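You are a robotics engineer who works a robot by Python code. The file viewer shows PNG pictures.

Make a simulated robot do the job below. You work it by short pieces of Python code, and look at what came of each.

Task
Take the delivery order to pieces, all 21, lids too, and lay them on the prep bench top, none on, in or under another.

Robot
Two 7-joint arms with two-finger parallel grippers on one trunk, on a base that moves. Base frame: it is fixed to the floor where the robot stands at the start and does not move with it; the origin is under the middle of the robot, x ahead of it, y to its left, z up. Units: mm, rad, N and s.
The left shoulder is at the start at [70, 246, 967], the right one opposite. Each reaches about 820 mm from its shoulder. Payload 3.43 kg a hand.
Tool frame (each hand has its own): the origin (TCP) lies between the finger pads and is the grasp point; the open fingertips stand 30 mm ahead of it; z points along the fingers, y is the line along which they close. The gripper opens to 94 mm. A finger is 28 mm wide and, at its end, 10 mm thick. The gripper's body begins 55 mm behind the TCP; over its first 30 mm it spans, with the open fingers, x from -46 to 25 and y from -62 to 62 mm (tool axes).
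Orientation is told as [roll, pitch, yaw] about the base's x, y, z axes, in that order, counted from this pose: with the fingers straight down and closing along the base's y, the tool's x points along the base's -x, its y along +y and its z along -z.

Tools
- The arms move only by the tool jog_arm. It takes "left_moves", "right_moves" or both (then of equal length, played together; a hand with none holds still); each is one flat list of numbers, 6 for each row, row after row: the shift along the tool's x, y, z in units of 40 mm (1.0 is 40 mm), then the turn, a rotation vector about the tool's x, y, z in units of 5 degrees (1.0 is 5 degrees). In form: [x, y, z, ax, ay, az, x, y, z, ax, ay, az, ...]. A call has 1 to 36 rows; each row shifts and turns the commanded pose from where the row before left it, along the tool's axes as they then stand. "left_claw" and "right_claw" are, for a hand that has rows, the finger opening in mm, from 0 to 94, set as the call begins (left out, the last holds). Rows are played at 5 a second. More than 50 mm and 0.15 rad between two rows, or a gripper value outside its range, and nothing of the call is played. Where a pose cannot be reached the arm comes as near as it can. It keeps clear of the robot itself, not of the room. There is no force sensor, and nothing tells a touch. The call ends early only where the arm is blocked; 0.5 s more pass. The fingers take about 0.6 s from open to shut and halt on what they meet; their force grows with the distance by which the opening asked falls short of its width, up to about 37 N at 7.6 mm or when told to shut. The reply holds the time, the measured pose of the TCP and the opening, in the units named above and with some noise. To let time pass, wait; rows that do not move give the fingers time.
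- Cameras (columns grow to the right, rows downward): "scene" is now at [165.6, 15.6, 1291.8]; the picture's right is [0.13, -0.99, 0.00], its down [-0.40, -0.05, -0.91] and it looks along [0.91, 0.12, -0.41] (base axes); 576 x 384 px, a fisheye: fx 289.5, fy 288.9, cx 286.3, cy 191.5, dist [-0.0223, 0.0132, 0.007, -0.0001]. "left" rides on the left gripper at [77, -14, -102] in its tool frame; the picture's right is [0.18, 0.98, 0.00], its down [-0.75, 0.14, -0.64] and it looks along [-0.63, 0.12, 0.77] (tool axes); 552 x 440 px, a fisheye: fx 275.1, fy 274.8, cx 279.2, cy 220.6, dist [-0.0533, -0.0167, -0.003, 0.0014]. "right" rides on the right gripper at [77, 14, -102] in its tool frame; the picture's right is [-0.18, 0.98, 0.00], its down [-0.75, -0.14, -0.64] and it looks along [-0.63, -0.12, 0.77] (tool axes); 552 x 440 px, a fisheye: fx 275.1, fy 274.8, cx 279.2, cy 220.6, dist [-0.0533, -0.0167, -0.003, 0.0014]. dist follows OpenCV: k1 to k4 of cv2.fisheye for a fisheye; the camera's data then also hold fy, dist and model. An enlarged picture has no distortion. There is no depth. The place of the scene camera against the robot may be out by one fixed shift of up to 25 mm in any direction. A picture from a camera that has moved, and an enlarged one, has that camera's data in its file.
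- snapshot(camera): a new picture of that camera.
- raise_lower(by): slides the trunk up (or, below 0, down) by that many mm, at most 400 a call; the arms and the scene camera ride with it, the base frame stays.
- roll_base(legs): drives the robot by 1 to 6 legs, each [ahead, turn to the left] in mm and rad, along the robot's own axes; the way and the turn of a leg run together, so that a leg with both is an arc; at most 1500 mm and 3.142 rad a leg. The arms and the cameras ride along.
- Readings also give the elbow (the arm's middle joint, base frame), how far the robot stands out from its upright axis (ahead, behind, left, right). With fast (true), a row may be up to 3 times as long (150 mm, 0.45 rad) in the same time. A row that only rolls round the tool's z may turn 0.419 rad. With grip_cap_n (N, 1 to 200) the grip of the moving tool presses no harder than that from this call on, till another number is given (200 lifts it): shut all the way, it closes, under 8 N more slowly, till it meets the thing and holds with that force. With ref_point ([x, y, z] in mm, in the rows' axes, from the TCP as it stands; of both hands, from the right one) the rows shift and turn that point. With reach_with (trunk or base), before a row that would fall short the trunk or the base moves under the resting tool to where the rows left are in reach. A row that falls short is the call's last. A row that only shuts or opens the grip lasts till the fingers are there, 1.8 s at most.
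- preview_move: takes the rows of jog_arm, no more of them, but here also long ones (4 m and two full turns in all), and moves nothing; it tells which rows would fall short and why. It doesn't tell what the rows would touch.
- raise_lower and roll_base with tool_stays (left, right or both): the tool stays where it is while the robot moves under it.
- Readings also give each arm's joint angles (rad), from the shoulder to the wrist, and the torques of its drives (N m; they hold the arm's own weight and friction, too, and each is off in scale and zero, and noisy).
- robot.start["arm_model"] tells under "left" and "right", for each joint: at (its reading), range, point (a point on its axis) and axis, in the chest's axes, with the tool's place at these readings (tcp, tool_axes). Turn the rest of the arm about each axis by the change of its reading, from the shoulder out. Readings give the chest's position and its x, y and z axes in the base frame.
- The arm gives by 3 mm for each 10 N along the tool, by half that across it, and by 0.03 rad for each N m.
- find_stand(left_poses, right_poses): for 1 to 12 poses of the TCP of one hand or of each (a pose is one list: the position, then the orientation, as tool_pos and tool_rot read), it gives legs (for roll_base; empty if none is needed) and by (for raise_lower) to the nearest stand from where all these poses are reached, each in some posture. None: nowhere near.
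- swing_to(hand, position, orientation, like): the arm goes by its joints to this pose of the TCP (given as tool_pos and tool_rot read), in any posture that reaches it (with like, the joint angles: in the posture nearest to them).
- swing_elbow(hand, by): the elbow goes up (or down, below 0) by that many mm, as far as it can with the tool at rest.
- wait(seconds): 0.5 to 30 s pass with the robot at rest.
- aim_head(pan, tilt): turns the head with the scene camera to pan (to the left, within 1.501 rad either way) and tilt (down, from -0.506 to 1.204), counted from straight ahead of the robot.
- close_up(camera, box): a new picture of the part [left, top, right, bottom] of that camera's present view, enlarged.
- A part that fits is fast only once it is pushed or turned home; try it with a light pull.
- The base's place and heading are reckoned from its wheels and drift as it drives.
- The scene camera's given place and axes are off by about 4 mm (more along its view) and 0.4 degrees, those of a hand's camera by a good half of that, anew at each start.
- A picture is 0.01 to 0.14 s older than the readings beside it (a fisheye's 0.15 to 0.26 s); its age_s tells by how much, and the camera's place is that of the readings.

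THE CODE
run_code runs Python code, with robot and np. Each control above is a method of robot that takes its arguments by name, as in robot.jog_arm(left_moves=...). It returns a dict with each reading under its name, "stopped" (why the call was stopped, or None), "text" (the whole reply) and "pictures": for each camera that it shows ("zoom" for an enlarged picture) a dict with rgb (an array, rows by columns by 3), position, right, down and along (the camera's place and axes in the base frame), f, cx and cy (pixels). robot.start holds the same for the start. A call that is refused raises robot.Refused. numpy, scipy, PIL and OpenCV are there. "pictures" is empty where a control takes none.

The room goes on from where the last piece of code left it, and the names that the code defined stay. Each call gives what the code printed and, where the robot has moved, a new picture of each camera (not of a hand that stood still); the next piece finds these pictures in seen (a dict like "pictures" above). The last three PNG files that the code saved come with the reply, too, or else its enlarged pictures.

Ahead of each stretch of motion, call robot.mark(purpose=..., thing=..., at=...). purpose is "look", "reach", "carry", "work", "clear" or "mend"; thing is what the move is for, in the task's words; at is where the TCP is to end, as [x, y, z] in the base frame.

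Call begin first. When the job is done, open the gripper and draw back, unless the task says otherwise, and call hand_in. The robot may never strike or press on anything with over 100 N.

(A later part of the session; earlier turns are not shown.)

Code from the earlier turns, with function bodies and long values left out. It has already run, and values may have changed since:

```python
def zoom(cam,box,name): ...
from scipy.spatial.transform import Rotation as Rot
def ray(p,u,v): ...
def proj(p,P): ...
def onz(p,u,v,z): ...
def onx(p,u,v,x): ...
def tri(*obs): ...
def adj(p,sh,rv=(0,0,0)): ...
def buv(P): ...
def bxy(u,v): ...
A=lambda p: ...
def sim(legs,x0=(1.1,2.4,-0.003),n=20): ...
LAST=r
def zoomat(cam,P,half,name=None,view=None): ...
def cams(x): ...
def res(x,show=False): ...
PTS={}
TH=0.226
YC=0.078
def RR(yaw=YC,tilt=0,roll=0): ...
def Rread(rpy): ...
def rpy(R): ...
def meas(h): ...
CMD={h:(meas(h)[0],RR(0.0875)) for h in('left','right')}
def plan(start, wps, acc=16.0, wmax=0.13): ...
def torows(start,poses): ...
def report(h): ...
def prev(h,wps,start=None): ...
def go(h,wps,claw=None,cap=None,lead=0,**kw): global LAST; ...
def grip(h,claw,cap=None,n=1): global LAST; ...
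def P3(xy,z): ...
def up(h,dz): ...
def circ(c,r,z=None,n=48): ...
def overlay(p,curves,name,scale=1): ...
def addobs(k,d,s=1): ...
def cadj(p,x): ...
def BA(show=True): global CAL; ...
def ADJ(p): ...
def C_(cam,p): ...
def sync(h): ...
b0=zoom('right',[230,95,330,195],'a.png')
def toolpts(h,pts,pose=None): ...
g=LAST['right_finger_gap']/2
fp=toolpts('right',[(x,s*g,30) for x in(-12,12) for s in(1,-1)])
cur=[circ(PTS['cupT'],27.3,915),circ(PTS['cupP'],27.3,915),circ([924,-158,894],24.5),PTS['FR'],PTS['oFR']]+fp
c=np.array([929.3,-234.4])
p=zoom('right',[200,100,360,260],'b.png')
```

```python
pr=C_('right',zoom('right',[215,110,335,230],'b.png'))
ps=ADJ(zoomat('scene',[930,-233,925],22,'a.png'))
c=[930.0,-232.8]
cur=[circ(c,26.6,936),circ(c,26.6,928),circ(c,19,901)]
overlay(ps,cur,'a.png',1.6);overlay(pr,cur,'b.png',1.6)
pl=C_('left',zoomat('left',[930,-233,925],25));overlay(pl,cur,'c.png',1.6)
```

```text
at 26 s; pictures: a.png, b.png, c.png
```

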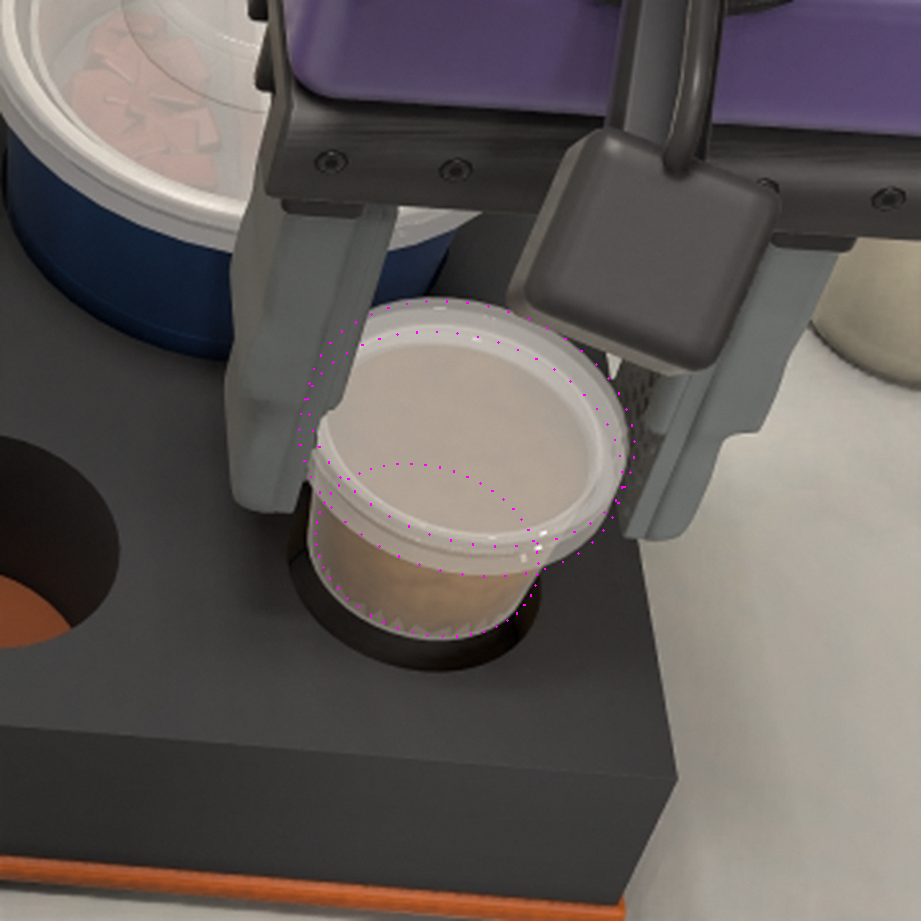

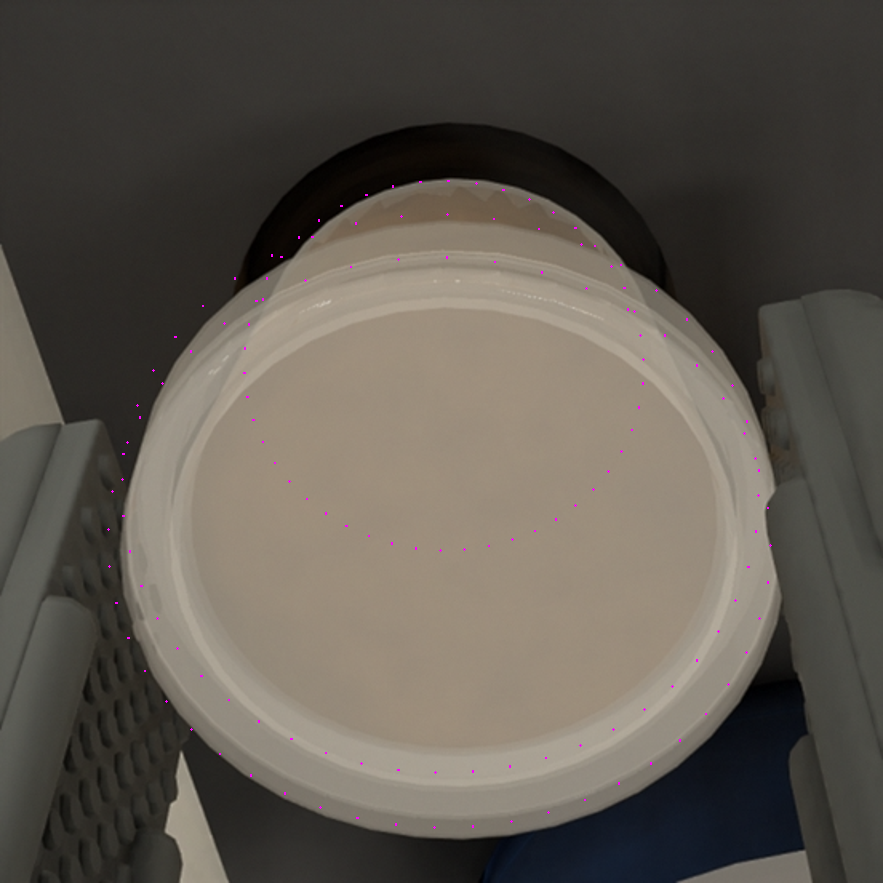

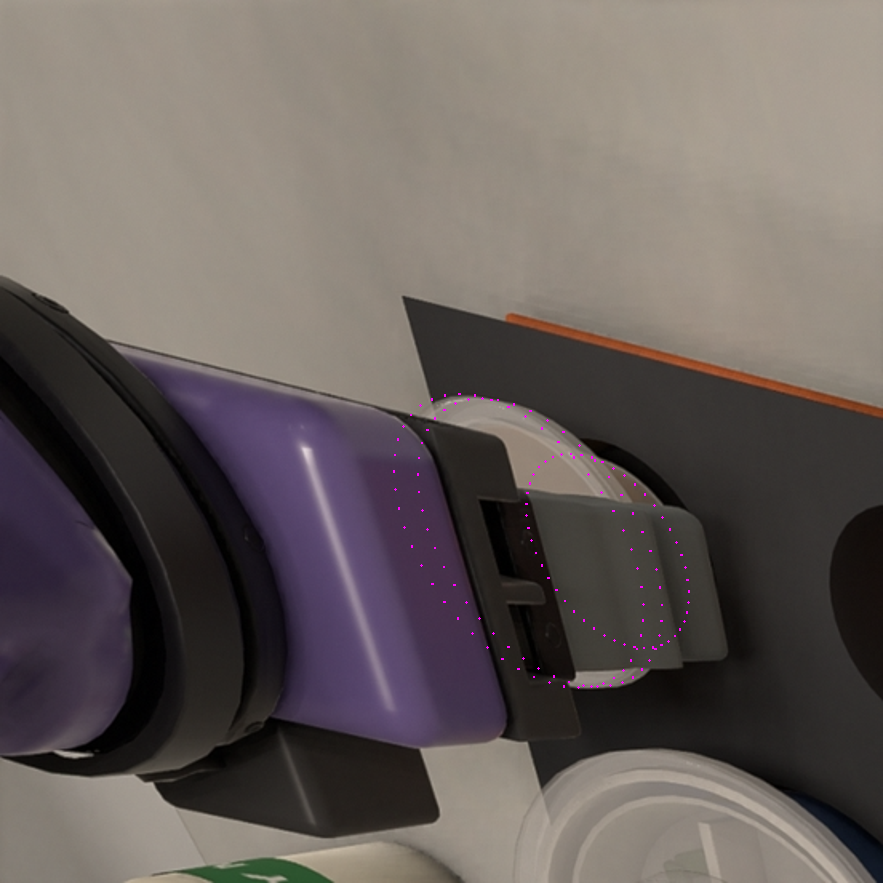

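```python
AM=robot.start['arm_model']
def chest():
    return np.array(LAST['chest position'],float),np.array(LAST['chest axes'],float).T
def fk(h,q,dz=0):
    m=AM[h];R=np.eye(3);t=np.zeros(3);pts=[];axs=[]
    for i in range(7):
        a=np.array(m['axis'][i]);a/=np.linalg.norm(a);p=np.array(m['point'][i])
        pts.append(R@p+t);axs.append(R@a)
        Ri=Rot.from_rotvec(a*(q[i]-m['at'][i])).as_matrix();t=t+R@(p-Ri@p);R=R@Ri
    c,C=chest();c=c+[0,0,dz]
    return C@(R@np.array(m['tcp'])+t)+c,C@R@np.array(m['tool_axes']).T,np.array(pts)@C.T+c,np.array(axs)@C.T
def track(h,poses,q=None,dz=0,every=3):
    q=np.array(LAST[h+'_joint angles'] if q is None else q,float);rg=np.array(AM[h]['range'])
    for k,(P,Rr) in enumerate(poses):
        for it in range(30):
            p,R,pts,axs=fk(h,q,dz);e=np.r_[(P-p)/300,Rot.from_matrix(Rr@R.T).as_rotvec()]
            if np.linalg.norm(e)<1e-3:break
            J=np.r_[np.cross(axs,p-pts).T/300,axs.T]
            dq=J.T@np.linalg.solve(J@J.T+1e-3*np.eye(6),e);q=np.clip(q+dq*min(1,.2/np.abs(dq).max()),rg[:,0],rg[:,1])
        if every and(k%every==0 or k==len(poses)-1):print(k,' '.join('%5.2f'%x for x in q),'err %.3f'%np.linalg.norm(e),'elbow',buv(pts[3]).round(),pts[3][2].round(),'wrist',buv(pts[5]).round(),pts[5][2].round())
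    return q
for h in('left','right'):print(fk(h,LAST[h+'_joint angles'])[0],meas(h)[0])
ST=P3(bxy(90,-20),930)
for yaw in(-1.35,-0.95):
    w=[(ST+[0,120,130],RR(yaw,np.radians(50)),45,50),(ST+[0,30,20],None,30)]
    print('yaw',yaw);track('left',plan(CMD['left'],w));_=prev('left',w)
```

```text
[ 939.2   82.5 1307.1] [ 939.    81.4 1307.7]
[ 929.4 -232.7  958.6] [ 930.5 -232.8  958.3]
yaw -1.35
0  2.54 -0.02  0.27  0.61  0.85 -2.51  1.15 err 0.000 elbow [-10. 110.] 1342.0 wrist [277.  20.] 1493.0
3  2.89  0.16  0.27  1.30  0.46 -1.78  0.47 err 0.000 elbow [-88. 172.] 1389.0 wrist [226.  66.] 1440.0
6  2.97  0.65  0.47  1.74 -0.01 -1.43  0.24 err 0.023 elbow [-103.  301.] 1349.0 wrist [181. 122.] 1366.0
9  2.97  1.13  0.54  2.04 -0.32 -1.34  0.03 err 0.001 elbow [-109.  395.] 1248.0 wrist [143. 178.] 1294.0
12  2.97  1.58  0.49  2.20 -0.46 -1.44 -0.24 err 0.000 elbow [-125.  431.] 1125.0 wrist [123. 223.] 1215.0
15  2.92  1.68  0.27  2.33 -0.67 -1.22 -0.51 err 0.001 elbow [-130.  431.] 1088.0 wrist [107. 196.] 1124.0
18  2.64  1.29  0.29  2.37 -0.60 -0.68 -0.88 err 0.000 elbow [-88. 413.] 1181.0 wrist [ 97. 155.] 1072.0
19 every row is in reach
yaw -0.95
0  2.56 -0.01  0.27  0.63  0.83 -2.48  1.13 err 0.000 elbow [-13. 111.] 1344.0 wrist [275.  20.] 1492.0
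3  2.96  0.16  0.24  1.42  0.39 -1.64  0.44 err 0.001 elbow [-108.  177.] 1395.0 wrist [208.  68.] 1429.0
6  2.97  0.90  0.61  1.95 -0.38 -1.35  0.51 err 0.001 elbow [-106.  355.] 1304.0 wrist [140. 130.] 1343.0
9  2.97  1.54  0.61  2.30 -0.76 -1.36  0.35 err 0.001 elbow [-124.  430.] 1141.0 wrist [ 87. 192.] 1248.0
12  2.85  2.03  0.50  2.51 -1.05 -1.40  0.10 err 0.000 elbow [-164.  413.] 1001.0 wrist [ 54. 201.] 1144.0
15  2.91  2.00  0.13  2.51 -1.44 -1.16  0.12 err 0.098 elbow [-155.  410.] 997.0 wrist [ 56. 160.] 1074.0
16  2.94  2.00  0.06  2.51 -1.50 -1.14  0.14 err 0.099 elbow [-152.  408.] 995.0 wrist [ 55. 153.] 1065.0
17 left hand would fall short: row 14, 15, 16 (row 14: joint 4 at its end (1 is at the shoulder); short by 20.0 mm and 0.0 rad; the last pose is in reach with the trunk moved by 50.0 mm; with reach_with the robot looks for a place from which the rows are in reach)
at 26 s; pictures: scene
```

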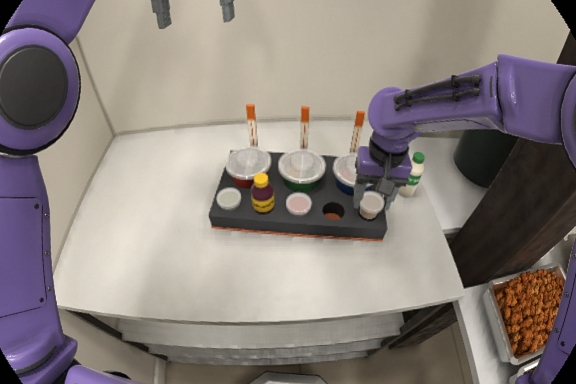

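```python
AL=np.radians(22)
def RH(head,al=AL): return RR(head+np.pi,-(np.pi/2-al))   # side grip, camera on top, heading in base frame
print(RH(0).round(2))
ST=P3(bxy(130,-40),930)
hd=TH-np.pi/2
for dz in(100,140):
    st=(CMD['left'][0]+[0,0,dz],CMD['left'][1])
    w=[(P3(bxy(200,90),1100),RH(hd,np.radians(40)),45,60),(P3(bxy(130,40),950),RH(hd),35,20),(ST,None,20)]
    print('dz',dz);q=track('left',plan(st,w),dz=dz)
    w=[(P3(bxy(170,120),940),RH(TH-1.2),35,50),(P3(bxy(400,190),920),RH(TH-0.7),35,20),(P3(bxy(400,190),875),None,20)]
    track('left',plan((ST,RH(hd)),w),q=q,dz=dz)
print([ (k,v) for k,v in LAST.items() if 'allow' in k])
```

```text
[[ 0.4 -0.   0.9]
 [-0.  -1.  -0. ]
 [ 0.9  0.  -0.4]]
dz 100
0  2.49 -0.02  0.28  0.52  0.95 -2.65  1.31 err 0.000 elbow [  2. 105.] 1431.0 wrist [283.  19.] 1592.0
3  2.64  0.06  0.20  0.93  0.83 -2.26  1.27 err 0.000 elbow [-27. 137.] 1458.0 wrist [289.  56.] 1537.0
6  2.72  0.14  0.11  1.26  0.82 -1.96  1.31 err 0.000 elbow [-44. 166.] 1468.0 wrist [286. 105.] 1464.0
9  2.76  0.22  0.01  1.53  0.85 -1.69  1.33 err 0.000 elbow [-53. 191.] 1470.0 wrist [270. 154.] 1387.0
12  2.77  0.29 -0.10  1.76  0.91 -1.43  1.31 err 0.000 elbow [-54. 217.] 1465.0 wrist [241. 198.] 1306.0
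15  2.72  0.42 -0.18  1.95  1.01 -1.19  1.19 err 0.000 elbow [-42. 250.] 1446.0 wrist [200. 229.] 1214.0
18  2.45  0.65 -0.09  2.05  1.10 -1.01  0.80 err 0.000 elbow [ -1. 301.] 1376.0 wrist [153. 224.] 1088.0
21  2.13  0.73  0.13  2.02  1.18 -0.91  0.55 err 0.000 elbow [ 32. 309.] 1310.0 wrist [130. 185.] 1013.0
24  2.00  0.67  0.29  2.00  1.27 -0.80  0.45 err 0.000 elbow [ 52. 289.] 1290.0 wrist [130. 136.] 1001.0
0  2.02  0.70  0.27  2.01  1.27 -0.80  0.44 err 0.000 elbow [ 47. 297.] 1291.0 wrist [128. 147.] 1002.0
3  2.20  0.90  0.03  2.03  1.24 -0.84  0.48 err 0.000 elbow [  1. 350.] 1301.0 wrist [114. 233.] 1008.0
6  2.25  0.99 -0.04  1.88  1.29 -0.86  0.56 err 0.000 elbow [-19. 369.] 1294.0 wrist [137. 291.] 1007.0
9  2.02  0.94  0.20  1.61  1.43 -0.80  0.64 err 0.000 elbow [  9. 353.] 1268.0 wrist [202. 300.] 999.0
12  1.75  0.81  0.37  1.26  1.58 -0.77  0.73 err 0.000 elbow [ 43. 319.] 1229.0 wrist [265. 303.] 977.0
14  1.63  0.77  0.42  1.16  1.62 -0.82  0.73 err 0.001 elbow [ 50. 309.] 1204.0 wrist [265. 303.] 946.0
dz 140
0  2.49 -0.02  0.28  0.52  0.95 -2.63  1.30 err 0.000 elbow [  1. 106.] 1472.0 wrist [283.  19.] 1632.0
3  2.64  0.06  0.20  0.97  0.81 -2.21  1.24 err 0.000 elbow [-29. 138.] 1499.0 wrist [289.  56.] 1569.0
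6  2.72  0.14  0.10  1.30  0.79 -1.89  1.27 err 0.000 elbow [-43. 166.] 1508.0 wrist [286. 105.] 1489.0
9  2.74  0.22 -0.00  1.57  0.82 -1.61  1.27 err 0.000 elbow [-47. 191.] 1507.0 wrist [270. 154.] 1403.0
12  2.71  0.31 -0.10  1.78  0.89 -1.35  1.23 err 0.000 elbow [-40. 219.] 1496.0 wrist [241. 199.] 1314.0
15  2.61  0.46 -0.15  1.94  1.00 -1.11  1.08 err 0.000 elbow [-21. 258.] 1466.0 wrist [199. 229.] 1214.0
18  2.30  0.69 -0.03  1.99  1.09 -0.97  0.72 err 0.000 elbow [ 18. 306.] 1384.0 wrist [153. 224.] 1088.0
21  1.96  0.74  0.21  1.93  1.18 -0.90  0.49 err 0.000 elbow [ 45. 307.] 1314.0 wrist [130. 185.] 1013.0
24  1.84  0.67  0.35  1.90  1.26 -0.80  0.40 err 0.000 elbow [ 62. 285.] 1294.0 wrist [130. 136.] 1001.0
0  1.86  0.70  0.33  1.91  1.26 -0.81  0.40 err 0.000 elbow [ 57. 293.] 1296.0 wrist [128. 147.] 1002.0
3  2.00  0.92  0.15  1.93  1.24 -0.85  0.42 err 0.000 elbow [ 13. 349.] 1306.0 wrist [114. 233.] 1008.0
6  2.03  1.01  0.11  1.79  1.30 -0.87  0.52 err 0.000 elbow [ -7. 369.] 1300.0 wrist [137. 291.] 1007.0
9  1.82  0.93  0.32  1.51  1.46 -0.84  0.61 err 0.000 elbow [ 19. 347.] 1276.0 wrist [202. 300.] 999.0
12  1.58  0.77  0.46  1.13  1.60 -0.81  0.74 err 0.000 elbow [ 49. 309.] 1235.0 wrist [265. 303.] 977.0
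14  1.46  0.72  0.50  1.01  1.62 -0.86  0.76 err 0.000 elbow [ 53. 296.] 1206.0 wrist [265. 304.] 946.0
[("right joints allow a turn about the tool's z of", [1.047, -5.236])]
at 26 s; pictures: none, as the robot has not moved
```

```python
def go2(wl,wr,cl=None,cr=None,cap=None,lead=(0,0)):
    global LAST
    L=[CMD['left']]*lead[0]+plan(CMD['left'],wl);R=[CMD['right']]*lead[1]+plan(CMD['right'],wr);n=max(len(L),len(R))
    L+=[L[-1]]*(n-len(L));R+=[R[-1]]*(n-len(R))
    for i in range(0,n,36):
        a=dict(left_moves=torows(CMD['left'],L[i:i+36]),right_moves=torows(CMD['right'],R[i:i+36]))
        if cl is not None:a['left_claw']=cl
        if cr is not None:a['right_claw']=cr
        if cap is not None:a['grip_cap_n']=cap
        LAST=robot.jog_arm(**a);CMD['left']=L[i:i+36][-1];CMD['right']=R[i:i+36][-1]
        if LAST['stopped']:
            print(LAST['text']);CMD['left']=meas('left');CMD['right']=meas('right');raise RuntimeError('stopped')
    report('left');report('right')
AL=np.radians(20)
def RH(head,al=None): return RR(head+np.pi,-(np.pi/2-(AL if al is None else al)))
robot.mark(purpose="carry",thing="tan sauce cup with its lid",at=[790,-20,985])
LAST=robot.raise_lower(by=100);print(LAST['stopped'])
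for h in CMD: CMD[h]=(meas(h)[0],CMD[h][1]);report(h)
STN=np.array([790.,-20,985]);hd=YC-np.pi/2;RL=RH(hd)
def holdpos(cen,zs,Rh,a=0.5,dz=-22.):
    d=Rh[:,2];f=np.array([d[0],d[1],0]);f/=np.linalg.norm(f)
    return P3(cen,zs+dz)+f*a-30*d
HP=holdpos(STN,STN[2]-29.3,RL);print(HP)
wl=[(HP+[40,150,170],RH(hd,np.radians(40)),45,70),(HP-RL[:,2]*100,RL,35,25),(HP-RL[:,2]*45,None,25)]
wr=[(STN+[20,-40,50],None,40,50),(STN,None,30)]
_=track('left',plan(CMD['left'],wl),every=5);_=track('right',plan(CMD['right'],wr))
_=prev('left',wl);_=prev('right',wr)
```

```text
None
left t 27.4 pos [ 940.3   80.6 1407.1] rot [-0.002, 0.0, 0.088] err [0. 0. 0.] [-2. -0.  0.] gap 94.1 elbow uv [ 10. 100.] 1423.7 chest z 1217.7 stopped None
   q [2.457, -0.038, 0.291, 0.435, 1.018, -2.747, 1.365] tau [17.15, 0.89, 0.36, -7.32, 0.2, 0.09, 0.07]
right t 27.4 pos [ 929.7 -232.7 1057.3] rot [-0.003, 0.004, 0.08] err [0. 0. 0.] [-3.  4.  2.] gap 52.4 elbow uv [ -68. -340.] 1437.6 chest z 1217.7 stopped None
   q [2.536, -0.072, 0.262, 1.656, 0.161, -1.038, 0.618] tau [12.21, 3.78, 0.39, -9.07, 0.0, -0.03, 0.04]
[787.8   7.6 944. ]
0  2.49 -0.03  0.27  0.52  0.96 -2.65  1.31 err 0.000 elbow [  2. 105.] 1431.0 wrist [284.  19.] 1591.0
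5  2.71  0.14  0.12  1.19  0.83 -2.07  1.30 err 0.000 elbow [-40. 163.] 1466.0 wrist [289. 101.] 1481.0
10  2.77  0.29 -0.08  1.64  0.88 -1.66  1.33 err 0.000 elbow [-53. 214.] 1465.0 wrist [259. 198.] 1342.0
15  2.61  0.54 -0.20  1.95  1.01 -1.30  1.07 err 0.000 elbow [-23. 281.] 1414.0 wrist [190. 257.] 1155.0
20  2.18  0.67  0.08  1.97  1.11 -1.10  0.70 err 0.001 elbow [ 35. 297.] 1323.0 wrist [151. 196.] 1024.0
0  2.54 -0.09  0.28  1.68  0.16 -1.02  0.63 err 0.001 elbow [ -71. -332.] 1439.0 wrist [ 198. -277.] 1246.0
3  2.61 -0.26  0.44  1.74  0.23 -0.95  0.78 err 0.000 elbow [ -86. -277.] 1443.0 wrist [ 160. -180.] 1235.0
6  2.56 -0.40  0.65  1.67  0.14 -0.91  1.06 err 0.005 elbow [ -80. -234.] 1421.0 wrist [122. -76.] 1204.0
8  2.42 -0.40  0.71  1.62 -0.07 -0.89  1.25 err 0.003 elbow [ -55. -236.] 1397.0 wrist [115. -50.] 1176.0
21 every row is in reach
9 every row is in reach
at 27 s; pictures: scene, right, left
```

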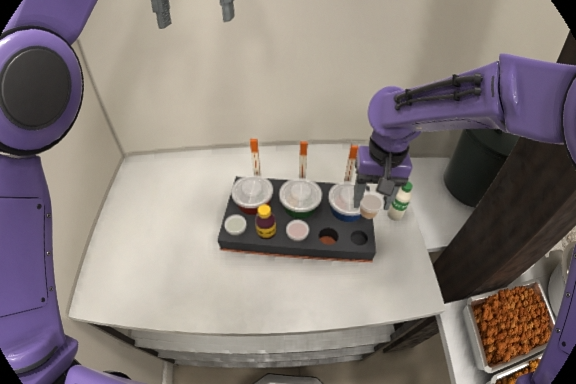

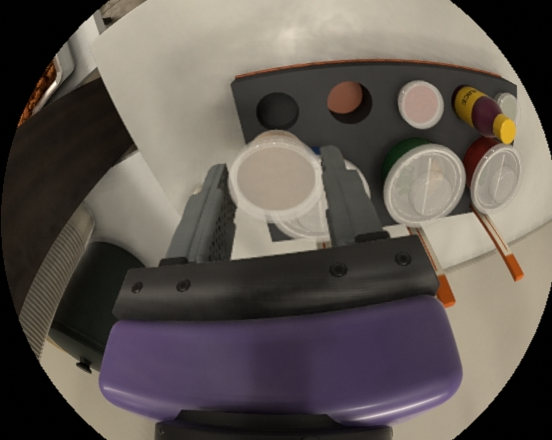

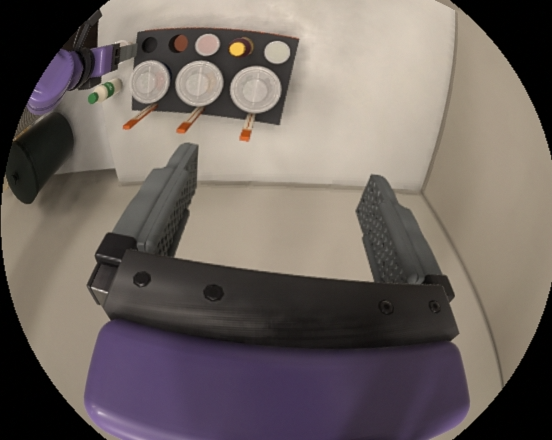

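```python
STN=np.array([795.,-70,985])
HP=holdpos(STN,STN[2]-29.3,RL);print(HP)
wl=[(HP+[40,160,170],RH(hd,np.radians(40)),45,70),(HP-RL[:,2]*100,RL,35,25),(HP-RL[:,2]*45,None,25)]
wr=[(STN+[20,-30,45],None,30,50),(STN,None,25)]
robot.mark(purpose="reach",thing="tan sauce cup",at=HP.tolist())
go2(wl,wr,cl=66,lead=(0,4))
pl=C_('left',zoom('left',[190,70,390,270],'a.png'))
pr=C_('right',zoom('right',[200,70,420,290],'b.png'))
ps=ADJ(zoomat('scene',STN+[0,50,-20],50,'c.png'))
```

```text
[792.8 -42.4 944. ]
left t 33.0 pos [788.6   1.  958.1] rot [-0.012, 1.22, 1.637] err [-0.9  1.2 -1.3] [ 2. -4. -1.] gap 66.1 elbow uv [ 48. 271.] 1319.2 chest z 1218.0 stopped None
   q [2.128, 0.592, 0.182, 2.005, 1.206, -1.004, 0.607] tau [14.26, -3.71, 3.27, -1.15, 0.36, -0.39, -0.05]
right t 33.0 pos [794.3 -70.4 986.1] rot [-0.003, 0.004, 0.08] err [-0.7 -0.4  1.1] [-3.  4.  2.] gap 52.4 elbow uv [ -37. -302.] 1402.9 chest z 1218.0 stopped None
   q [2.354, -0.168, 0.761, 1.773, -0.384, -0.892, 1.395] tau [9.84, 8.22, 2.38, -6.87, -0.08, 0.02, 0.0]
at 33 s; pictures: scene, right, left, a.png, b.png, c.png
```

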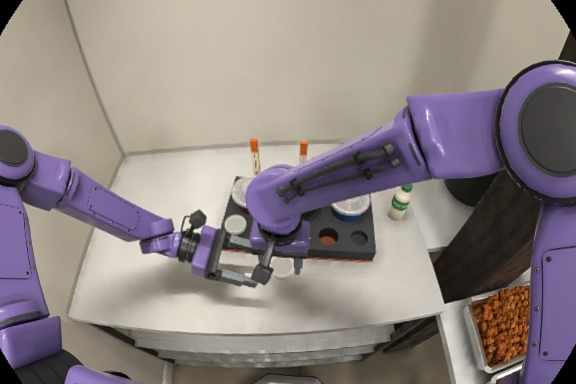

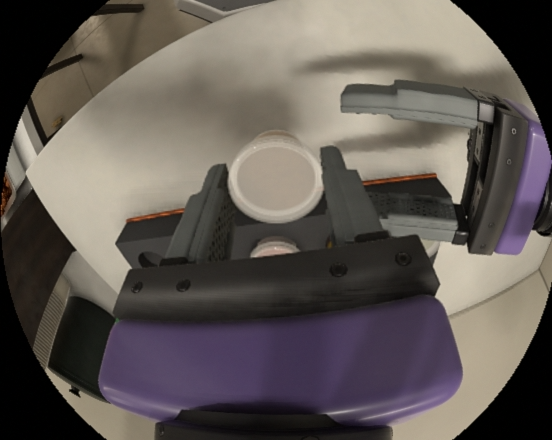

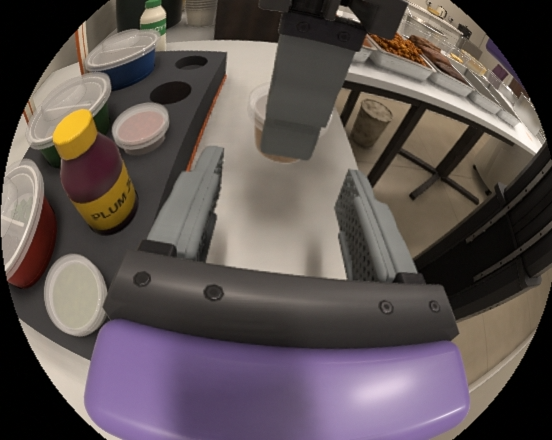

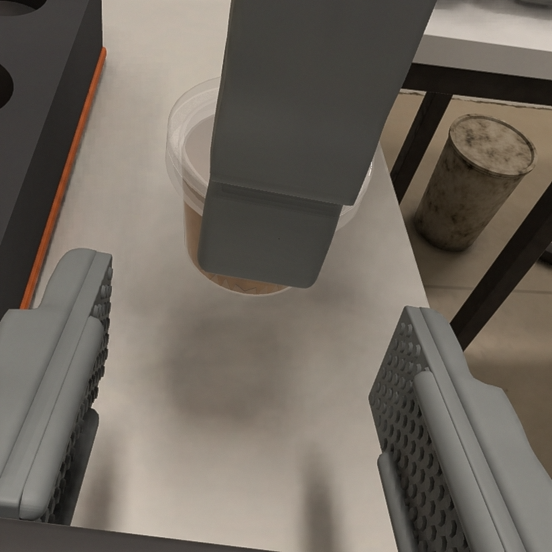

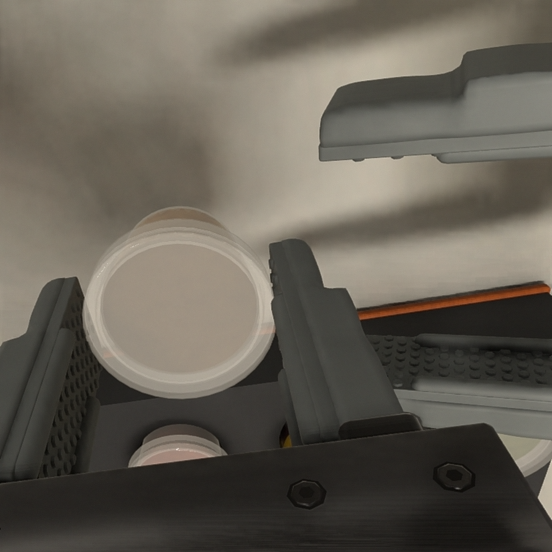

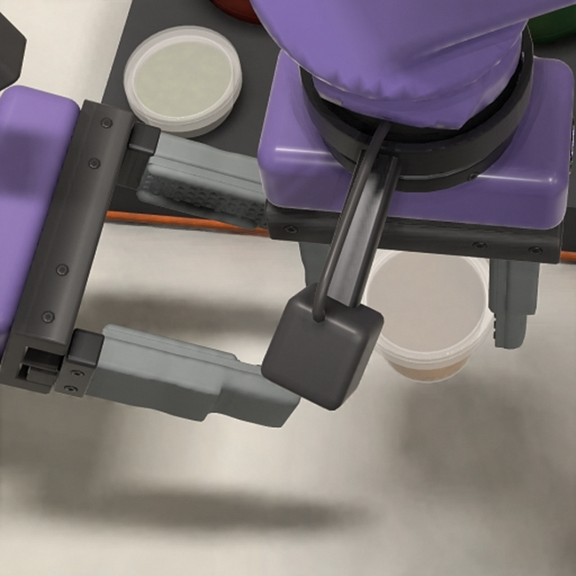

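```python
def fingers(h,outer=False):
    g=LAST[h+'_finger_gap']/2+(11 if outer else 1)
    out=[]
    for s in(1,-1):
        out.append(np.array(toolpts(h,[(x,s*g,30) for x in np.linspace(-13.2,13.2,8)]+[(x,s*g,z) for x in(-13.2,13.2) for z in np.linspace(30,0,8)])))
    return out
pr_,_R=meas('right')
cur=[circ(pr_,26.6,pr_[2]-22),circ(pr_,26.6,pr_[2]-29.3),circ(pr_,19,pr_[2]-57.3)]+fingers('left')+fingers('right',True)+fingers('right')
overlay(pl,cur,'a.png',1.7);overlay(pr,cur,'b.png',1.7);overlay(ps,cur,'c.png',1.7)
```

```text
at 33 s; pictures: a.png, b.png, c.png
```

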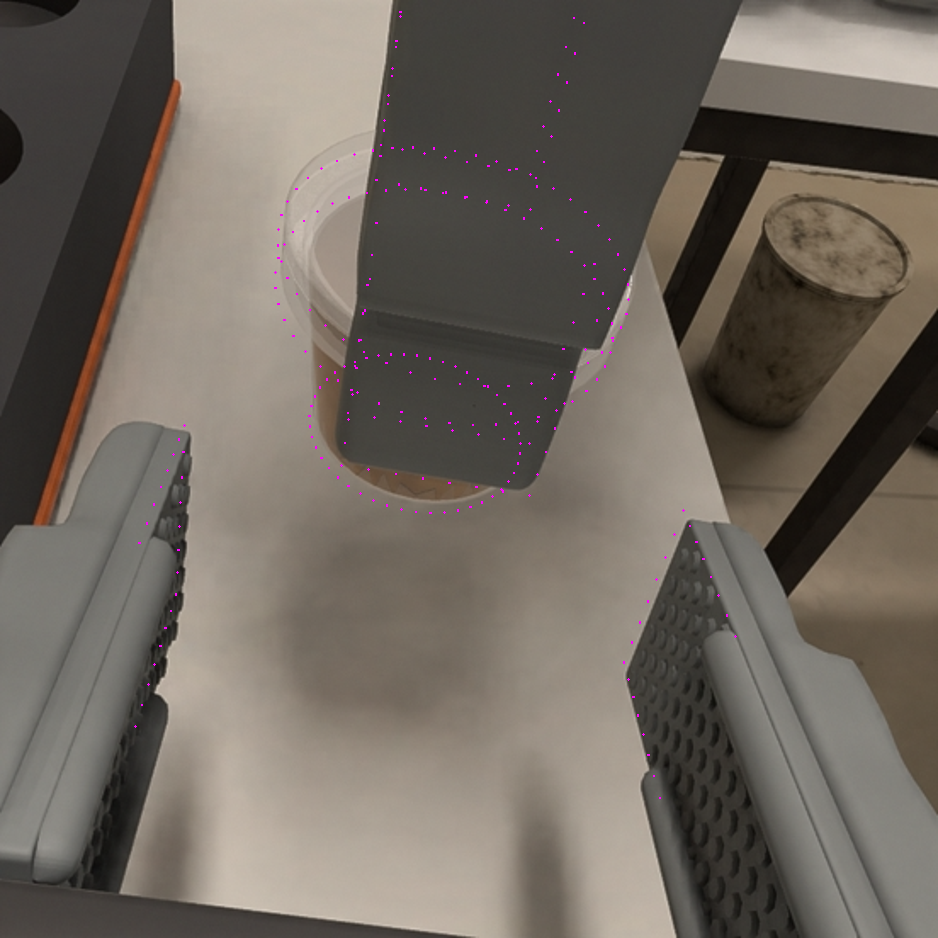

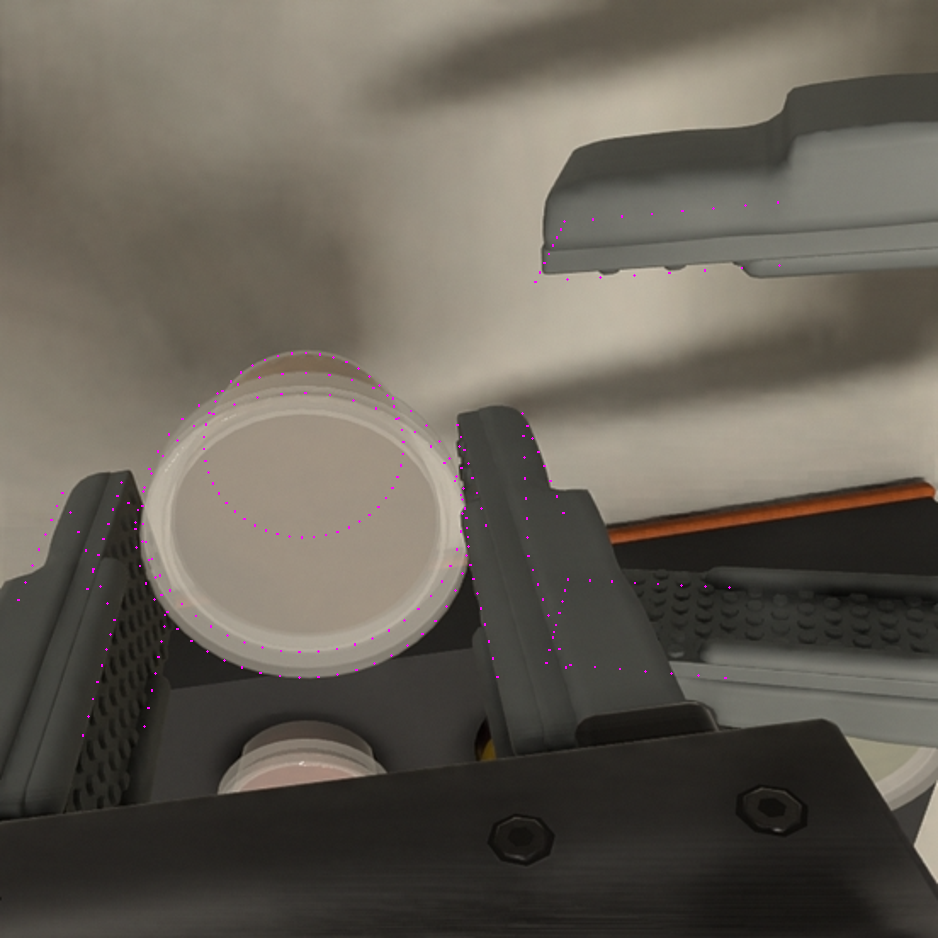

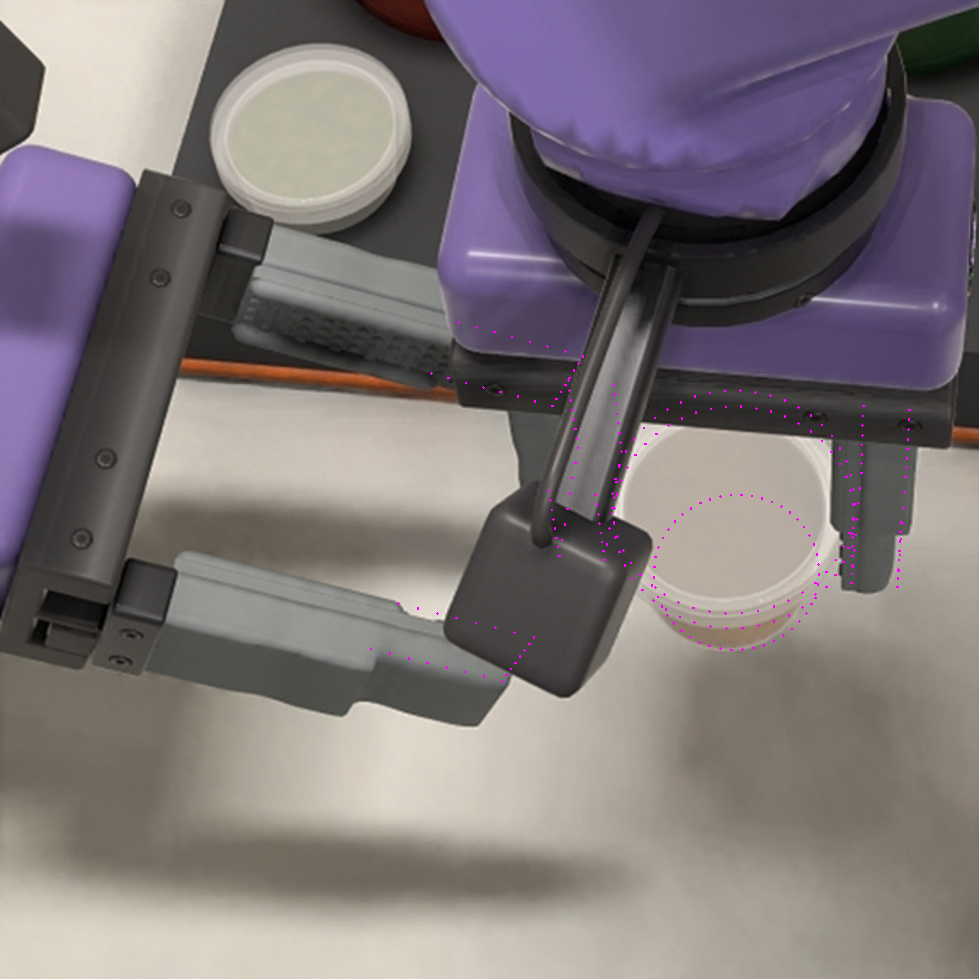

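```python
HP=holdpos(meas('right')[0],meas('right')[0][2]-29.3,RL,a=1.5,dz=-21.5)
go('left',[(HP+[0.5,-0.5,0.5],None,14)])
grip('left',0,cap=28)
pl=C_('left',zoom('left',[190,70,390,270],'a.png'))
pr=C_('right',zoom('right',[200,70,420,290],'b.png'))
```

```text
left t 34.3 pos [792.  -43.3 945.3] rot [-0.014, 1.219, 1.632] err [-0.7  1.  -0.8] [ 3. -5. -4.] gap 66.1 elbow uv [ 66. 250.] 1304.2 chest z 1215.6 stopped None
   q [2.033, 0.524, 0.297, 1.993, 1.292, -0.911, 0.517] tau [13.63, -3.1, 3.83, -1.2, 0.32, -0.46, -0.06]
left t 35.6 pos [792.2 -42.9 945.5] rot [-0.013, 1.217, 1.636] err [-0.5  1.4 -0.6] [ 5. -4. -1.] gap 40.6 elbow uv [ 64. 251.] 1303.1 chest z 1215.6 stopped None
   q [2.035, 0.524, 0.295, 1.993, 1.29, -0.911, 0.52] tau [14.29, -2.84, 4.1, -1.76, 0.4, -0.59, -0.08]
at 36 s; pictures: scene, left, a.png, b.png
```

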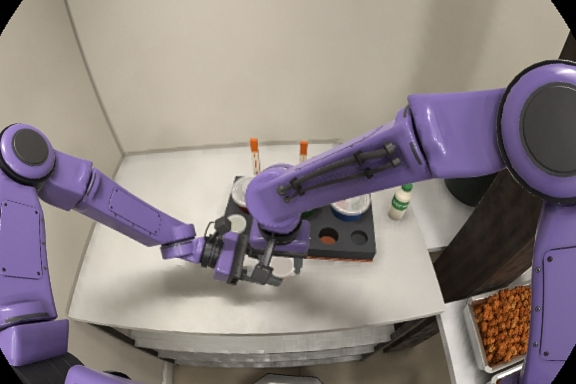

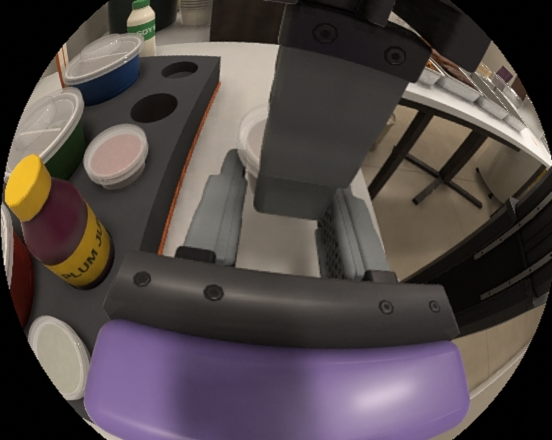

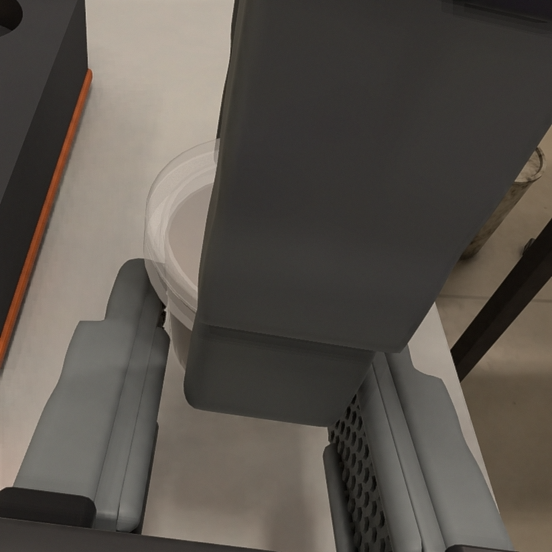

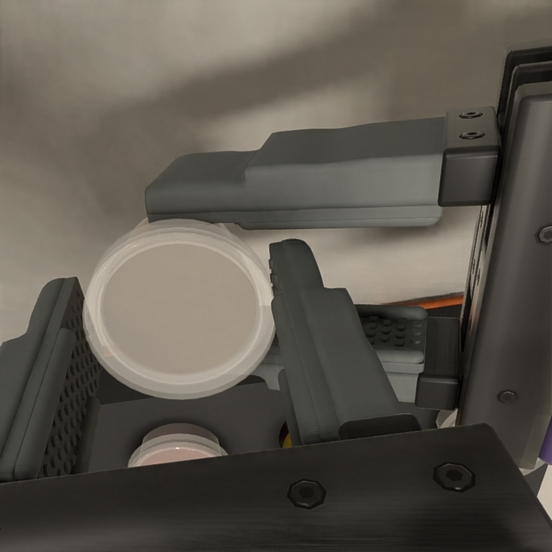

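```python
robot.mark(purpose="work",thing="lid of the tan sauce cup",at=up('right',24).tolist())
go('right',[(up('right',24),None,3.5)],claw=0,cap=28,lead=1)
report('left')
pl=C_('left',zoom('left',[190,70,390,270],'a.png'))
pr=C_('right',zoom('right',[200,70,420,290],'b.png'))
```

```text
right t 37.6 pos [ 795.1  -71.5 1010.2] rot [-0.001, 0.004, 0.078] err [ 0.1 -1.5  1.2] [-1.  4.  0.] gap 52.2 elbow uv [ -44. -311.] 1412.4 chest z 1217.0 stopped None
   q [2.389, -0.126, 0.796, 1.782, -0.361, -0.956, 1.412] tau [9.8, 8.09, 2.68, -7.38, -0.12, -0.01, 0.04]
left t 37.6 pos [792.5 -42.9 945.3] rot [-0.013, 1.217, 1.636] err [-0.2  1.4 -0.8] [ 5. -4. -1.] gap 40.6 elbow uv [ 67. 247.] 1307.3 chest z 1217.0 stopped None
   q [2.03, 0.524, 0.297, 1.988, 1.29, -0.911, 0.517] tau [13.98, -2.74, 4.03, -1.1, 0.27, -0.51, -0.08]
at 38 s; pictures: scene, right, a.png, b.png
```

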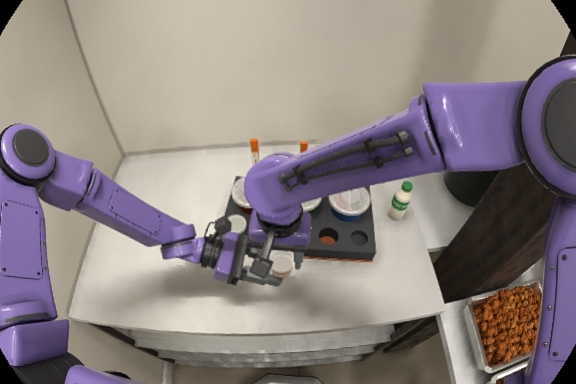

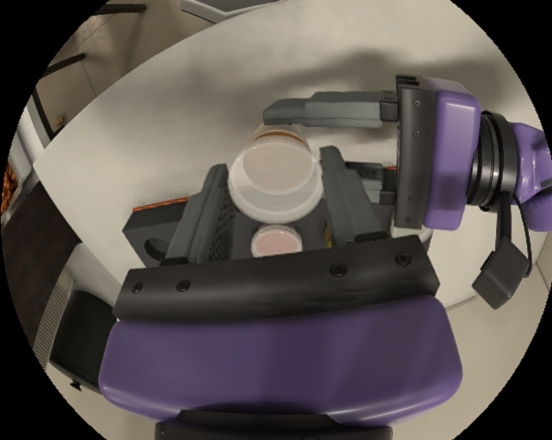

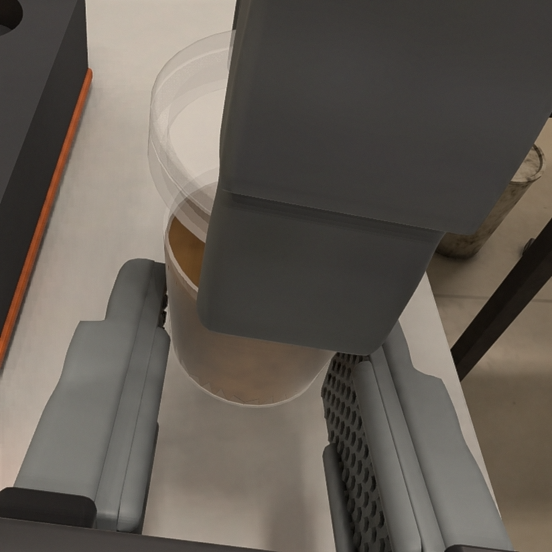

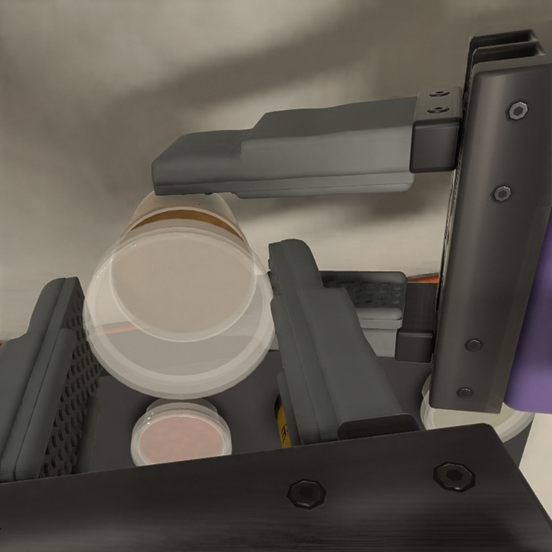

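```python
ZB=847.5
spot=bxy(50,-332)
robot.mark(purpose="carry",thing="lid of the tan sauce cup",at=[*spot,879])
w=[(up('right',8)+[0,-80,0],None,35,60),(P3(spot,940),None,40,40),(P3(spot,890),None,25,3),(P3(spot,879.5),None,5)]
_=track('right',plan(CMD['right'],w),every=4)
go('right',w)
pl=C_('left',zoomat('left',P3(spot,930),70,'a.png'))
pr=C_('right',zoom('right',[200,100,360,260],'b.png'))
ps=ADJ(zoomat('scene',P3(spot,870),35,'c.png'))
```

```text
0  2.40 -0.10  0.78  1.81 -0.38 -0.94  1.40 err 0.001 elbow [ -47. -318.] 1414.0 wrist [ 105. -110.] 1200.0
4  2.50  0.16  0.55  2.15 -0.60 -0.75  1.27 err 0.000 elbow [ -73. -398.] 1432.0 wrist [  74. -238.] 1177.0
8  2.37  0.21  0.24  2.22 -0.95 -0.43  1.18 err 0.000 elbow [ -52. -423.] 1402.0 wrist [  50. -332.] 1095.0
11  2.30  0.15  0.22  2.18 -1.01 -0.34  1.21 err 0.000 elbow [ -33. -407.] 1386.0 wrist [  50. -332.] 1070.0
right t 40.5 pos [ 791.6 -310.   878.5] rot [-0.001, 0.004, 0.08] err [ 1.  -0.1 -1. ] [-1.  4.  2.] gap 52.2 elbow uv [ -33. -404.] 1384.8 chest z 1216.7 stopped None
   q [2.3, 0.14, 0.215, 2.18, -0.984, -0.335, 1.185] tau [10.41, -1.0, 1.06, -2.35, -0.17, 0.1, 0.03]
at 40 s; pictures: scene, right, a.png, b.png, c.png
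```

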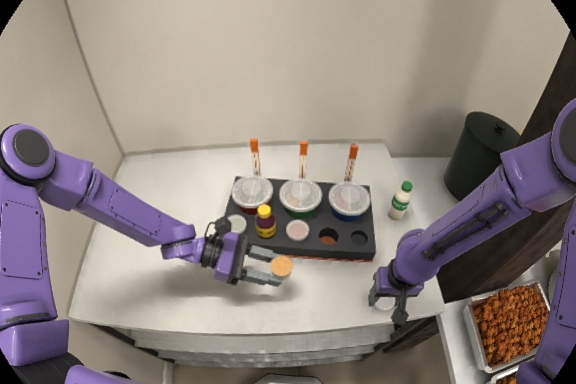

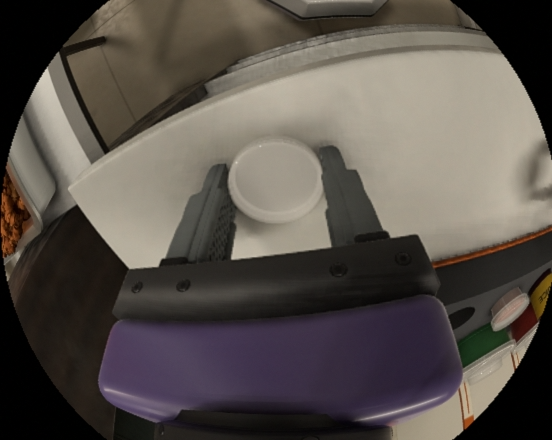

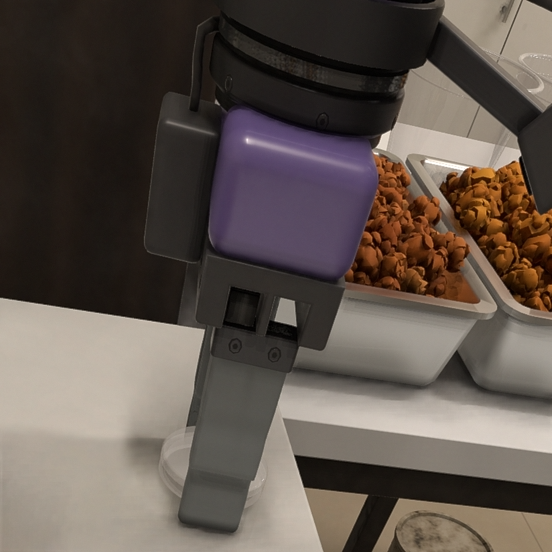

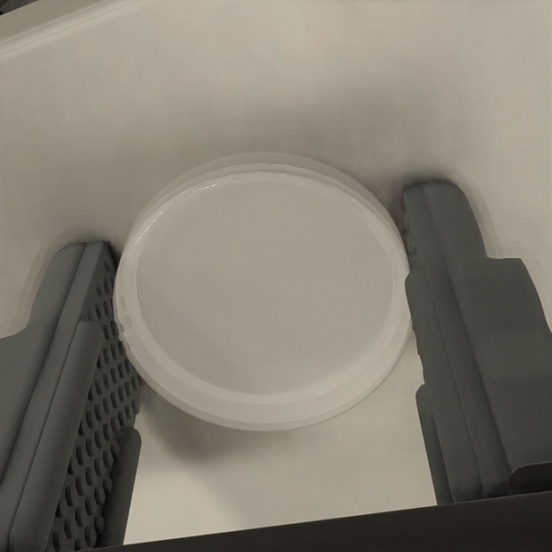

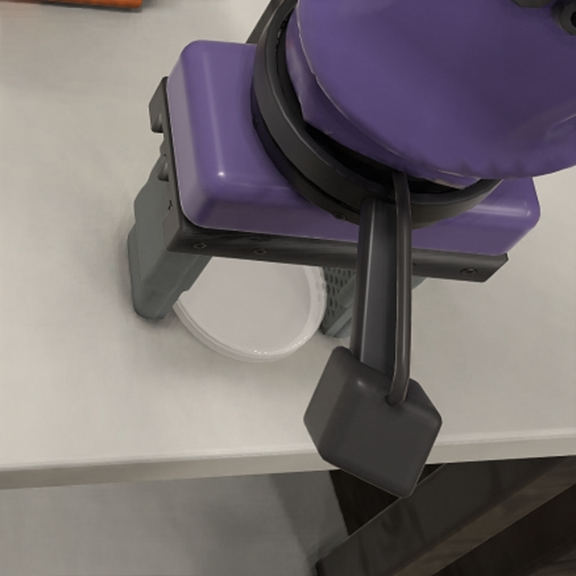

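```python
def ontool(p,u,v,pose,axis,val):
    o,d=ray(p,u,v);o=pose[1].T@(o-pose[0]);d=pose[1].T@d;return o+d*(val-o[axis])/d[axis]
po=meas('right')
for n,u,v,y in[('bump low',147,254,18),('bump hi',165,95,18),('rail-',195,322,62),('rail+',327,349,62),('purple top+',377,150,58),('purple top-',228,108,58),('tip-',180,525,35),('tip+',238,532,35),('cam bottom',540,212,28),('cam left',520,150,28),('ring-',216,60,0),('ring+',408,100,0),('wrist+',445,10,0)]:
    print(n,ontool(pl,u,v,po,1,y))
robot.mark(purpose="clear",thing="lid of the tan sauce cup",at=up('right',60).tolist())
grip('right',70)
pr2=C_('right',zoom('right',[200,100,360,260],'b.png'))
```

```text
bump low [-41.   18.  -61.9]
bump hi [ -41.4   18.  -102.7]
rail- [-21.6  62.  -62.2]
rail+ [ 24.9  62.  -62.9]
purple top+ [  21.    58.  -111.7]
purple top- [ -23.1   58.  -112.2]
tip- [-9.7 35.  31.1]
tip+ [18.2 35.  29.1]
cam bottom [  86.6   28.  -100.7]
cam left [  71.1   28.  -113.1]
ring- [ -26.8    0.  -109.4]
ring+ [  37.9    0.  -111.9]
wrist+ [  40.     0.  -131.7]
right t 41.0 pos [ 791.8 -310.   878.5] rot [-0.001, 0.002, 0.08] err [ 1.2 -0.1 -1. ] [-1.  2.  2.] gap 70.2 elbow uv [ -33. -404.] 1384.8 chest z 1216.7 stopped None
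   q [2.3, 0.14, 0.215, 2.18, -0.983, -0.335, 1.183] tau [9.66, -0.17, 1.22, -2.93, -0.08, 0.04, 0.0]
at 41 s; pictures: scene, right, b.png
```

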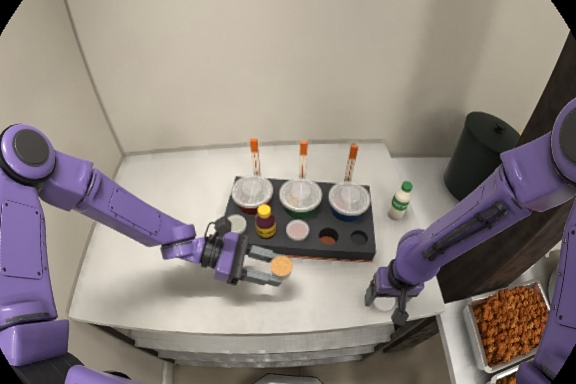

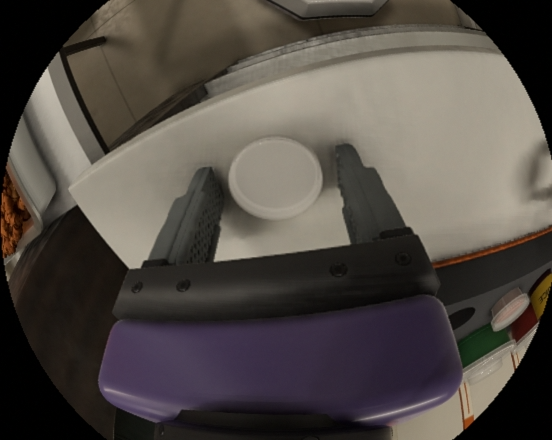

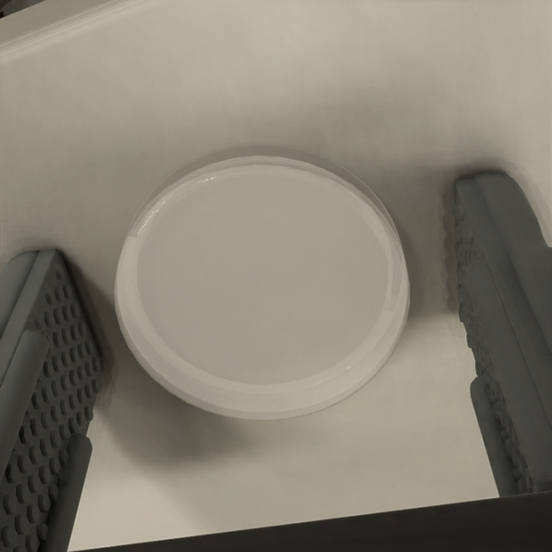

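```python
RED=(PTS['redf']+PTS['redb'])[:2]/2;GRN=(PTS['grf']+PTS['grb'])[:2]/2;BLU=(PTS['blf']+PTS['blb'])[:2]/2
print(RED,GRN,BLU)
def fwd(R):
    d=R[:,2];f=np.array([d[0],d[1],0]);return f/np.linalg.norm(f)
cup_in=CMD['left'][1].T@(np.array([794.3,-70.4,928.8])-np.array([792.2,-42.9,945.5]));print(cup_in)
spot=bxy(430,95);R2=RH(TH-0.8)
def tcp_for(spot,R,obj_in,z): p=P3(spot,0)-R@obj_in;p[2]=z;return p
T=tcp_for(spot,R2,cup_in,872.5)
wl=[(P3(bxy(140,150),960),RH(TH-1.3),35,90),(T+[0,0,50],R2,35,30),(T+[0,0,12],None,20,3),(T,None,5)]
wr=[(up('right',110)+[10,5,0],None,35,50),(P3(BLU,1025)-[25,10,0],None,40,30),(P3(BLU,1000),None,20)]
_=track('left',plan(CMD['left'],wl),every=4);_=prev('left',wl);_=prev('right',wr)
pl=C_('left',zoom('left',[190,70,390,270]))
cc=[794.3,-70.4]
overlay(pl,[circ(cc,19,928.8),circ(cc,23,962)]+fingers('left'),'a.png',1.6)
```

```text
[997.3  47.4] [1006.4  -75. ] [1015.9 -197.2]
[-6.3  0.  31.6]
0  2.04  0.55  0.28  2.00  1.29 -0.91  0.51 err 0.001 elbow [ 62. 259.] 1306.0 wrist [136. 114.] 1012.0
4  2.28  0.80 -0.08  2.07  1.23 -1.02  0.54 err 0.000 elbow [  5. 333.] 1324.0 wrist [110. 239.] 1019.0
8  2.28  0.92 -0.10  1.86  1.33 -1.02  0.65 err 0.000 elbow [-11. 357.] 1307.0 wrist [145. 303.] 1014.0
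12  1.92  0.79  0.27  1.50  1.55 -0.85  0.67 err 0.000 elbow [ 40. 318.] 1262.0 wrist [239. 265.] 996.0
16  1.62  0.63  0.43  1.14  1.68 -0.84  0.73 err 0.000 elbow [ 70. 273.] 1202.0 wrist [286. 243.] 947.0
18  1.59  0.62  0.44  1.11  1.68 -0.85  0.73 err 0.000 elbow [ 71. 270.] 1194.0 wrist [286. 243.] 938.0
19 every row is in reach
11 every row is in reach
Traceback (most recent call last):
  File "code41", line 12, in <module>
    pl=C_('left',zoom('left',[190,70,390,270]))
                 ~~~~^^^^^^^^^^^^^^^^^^^^^^^^^
TypeError: zoom() missing 1 required positional argument: 'name'
at 41 s; pictures: scene
```

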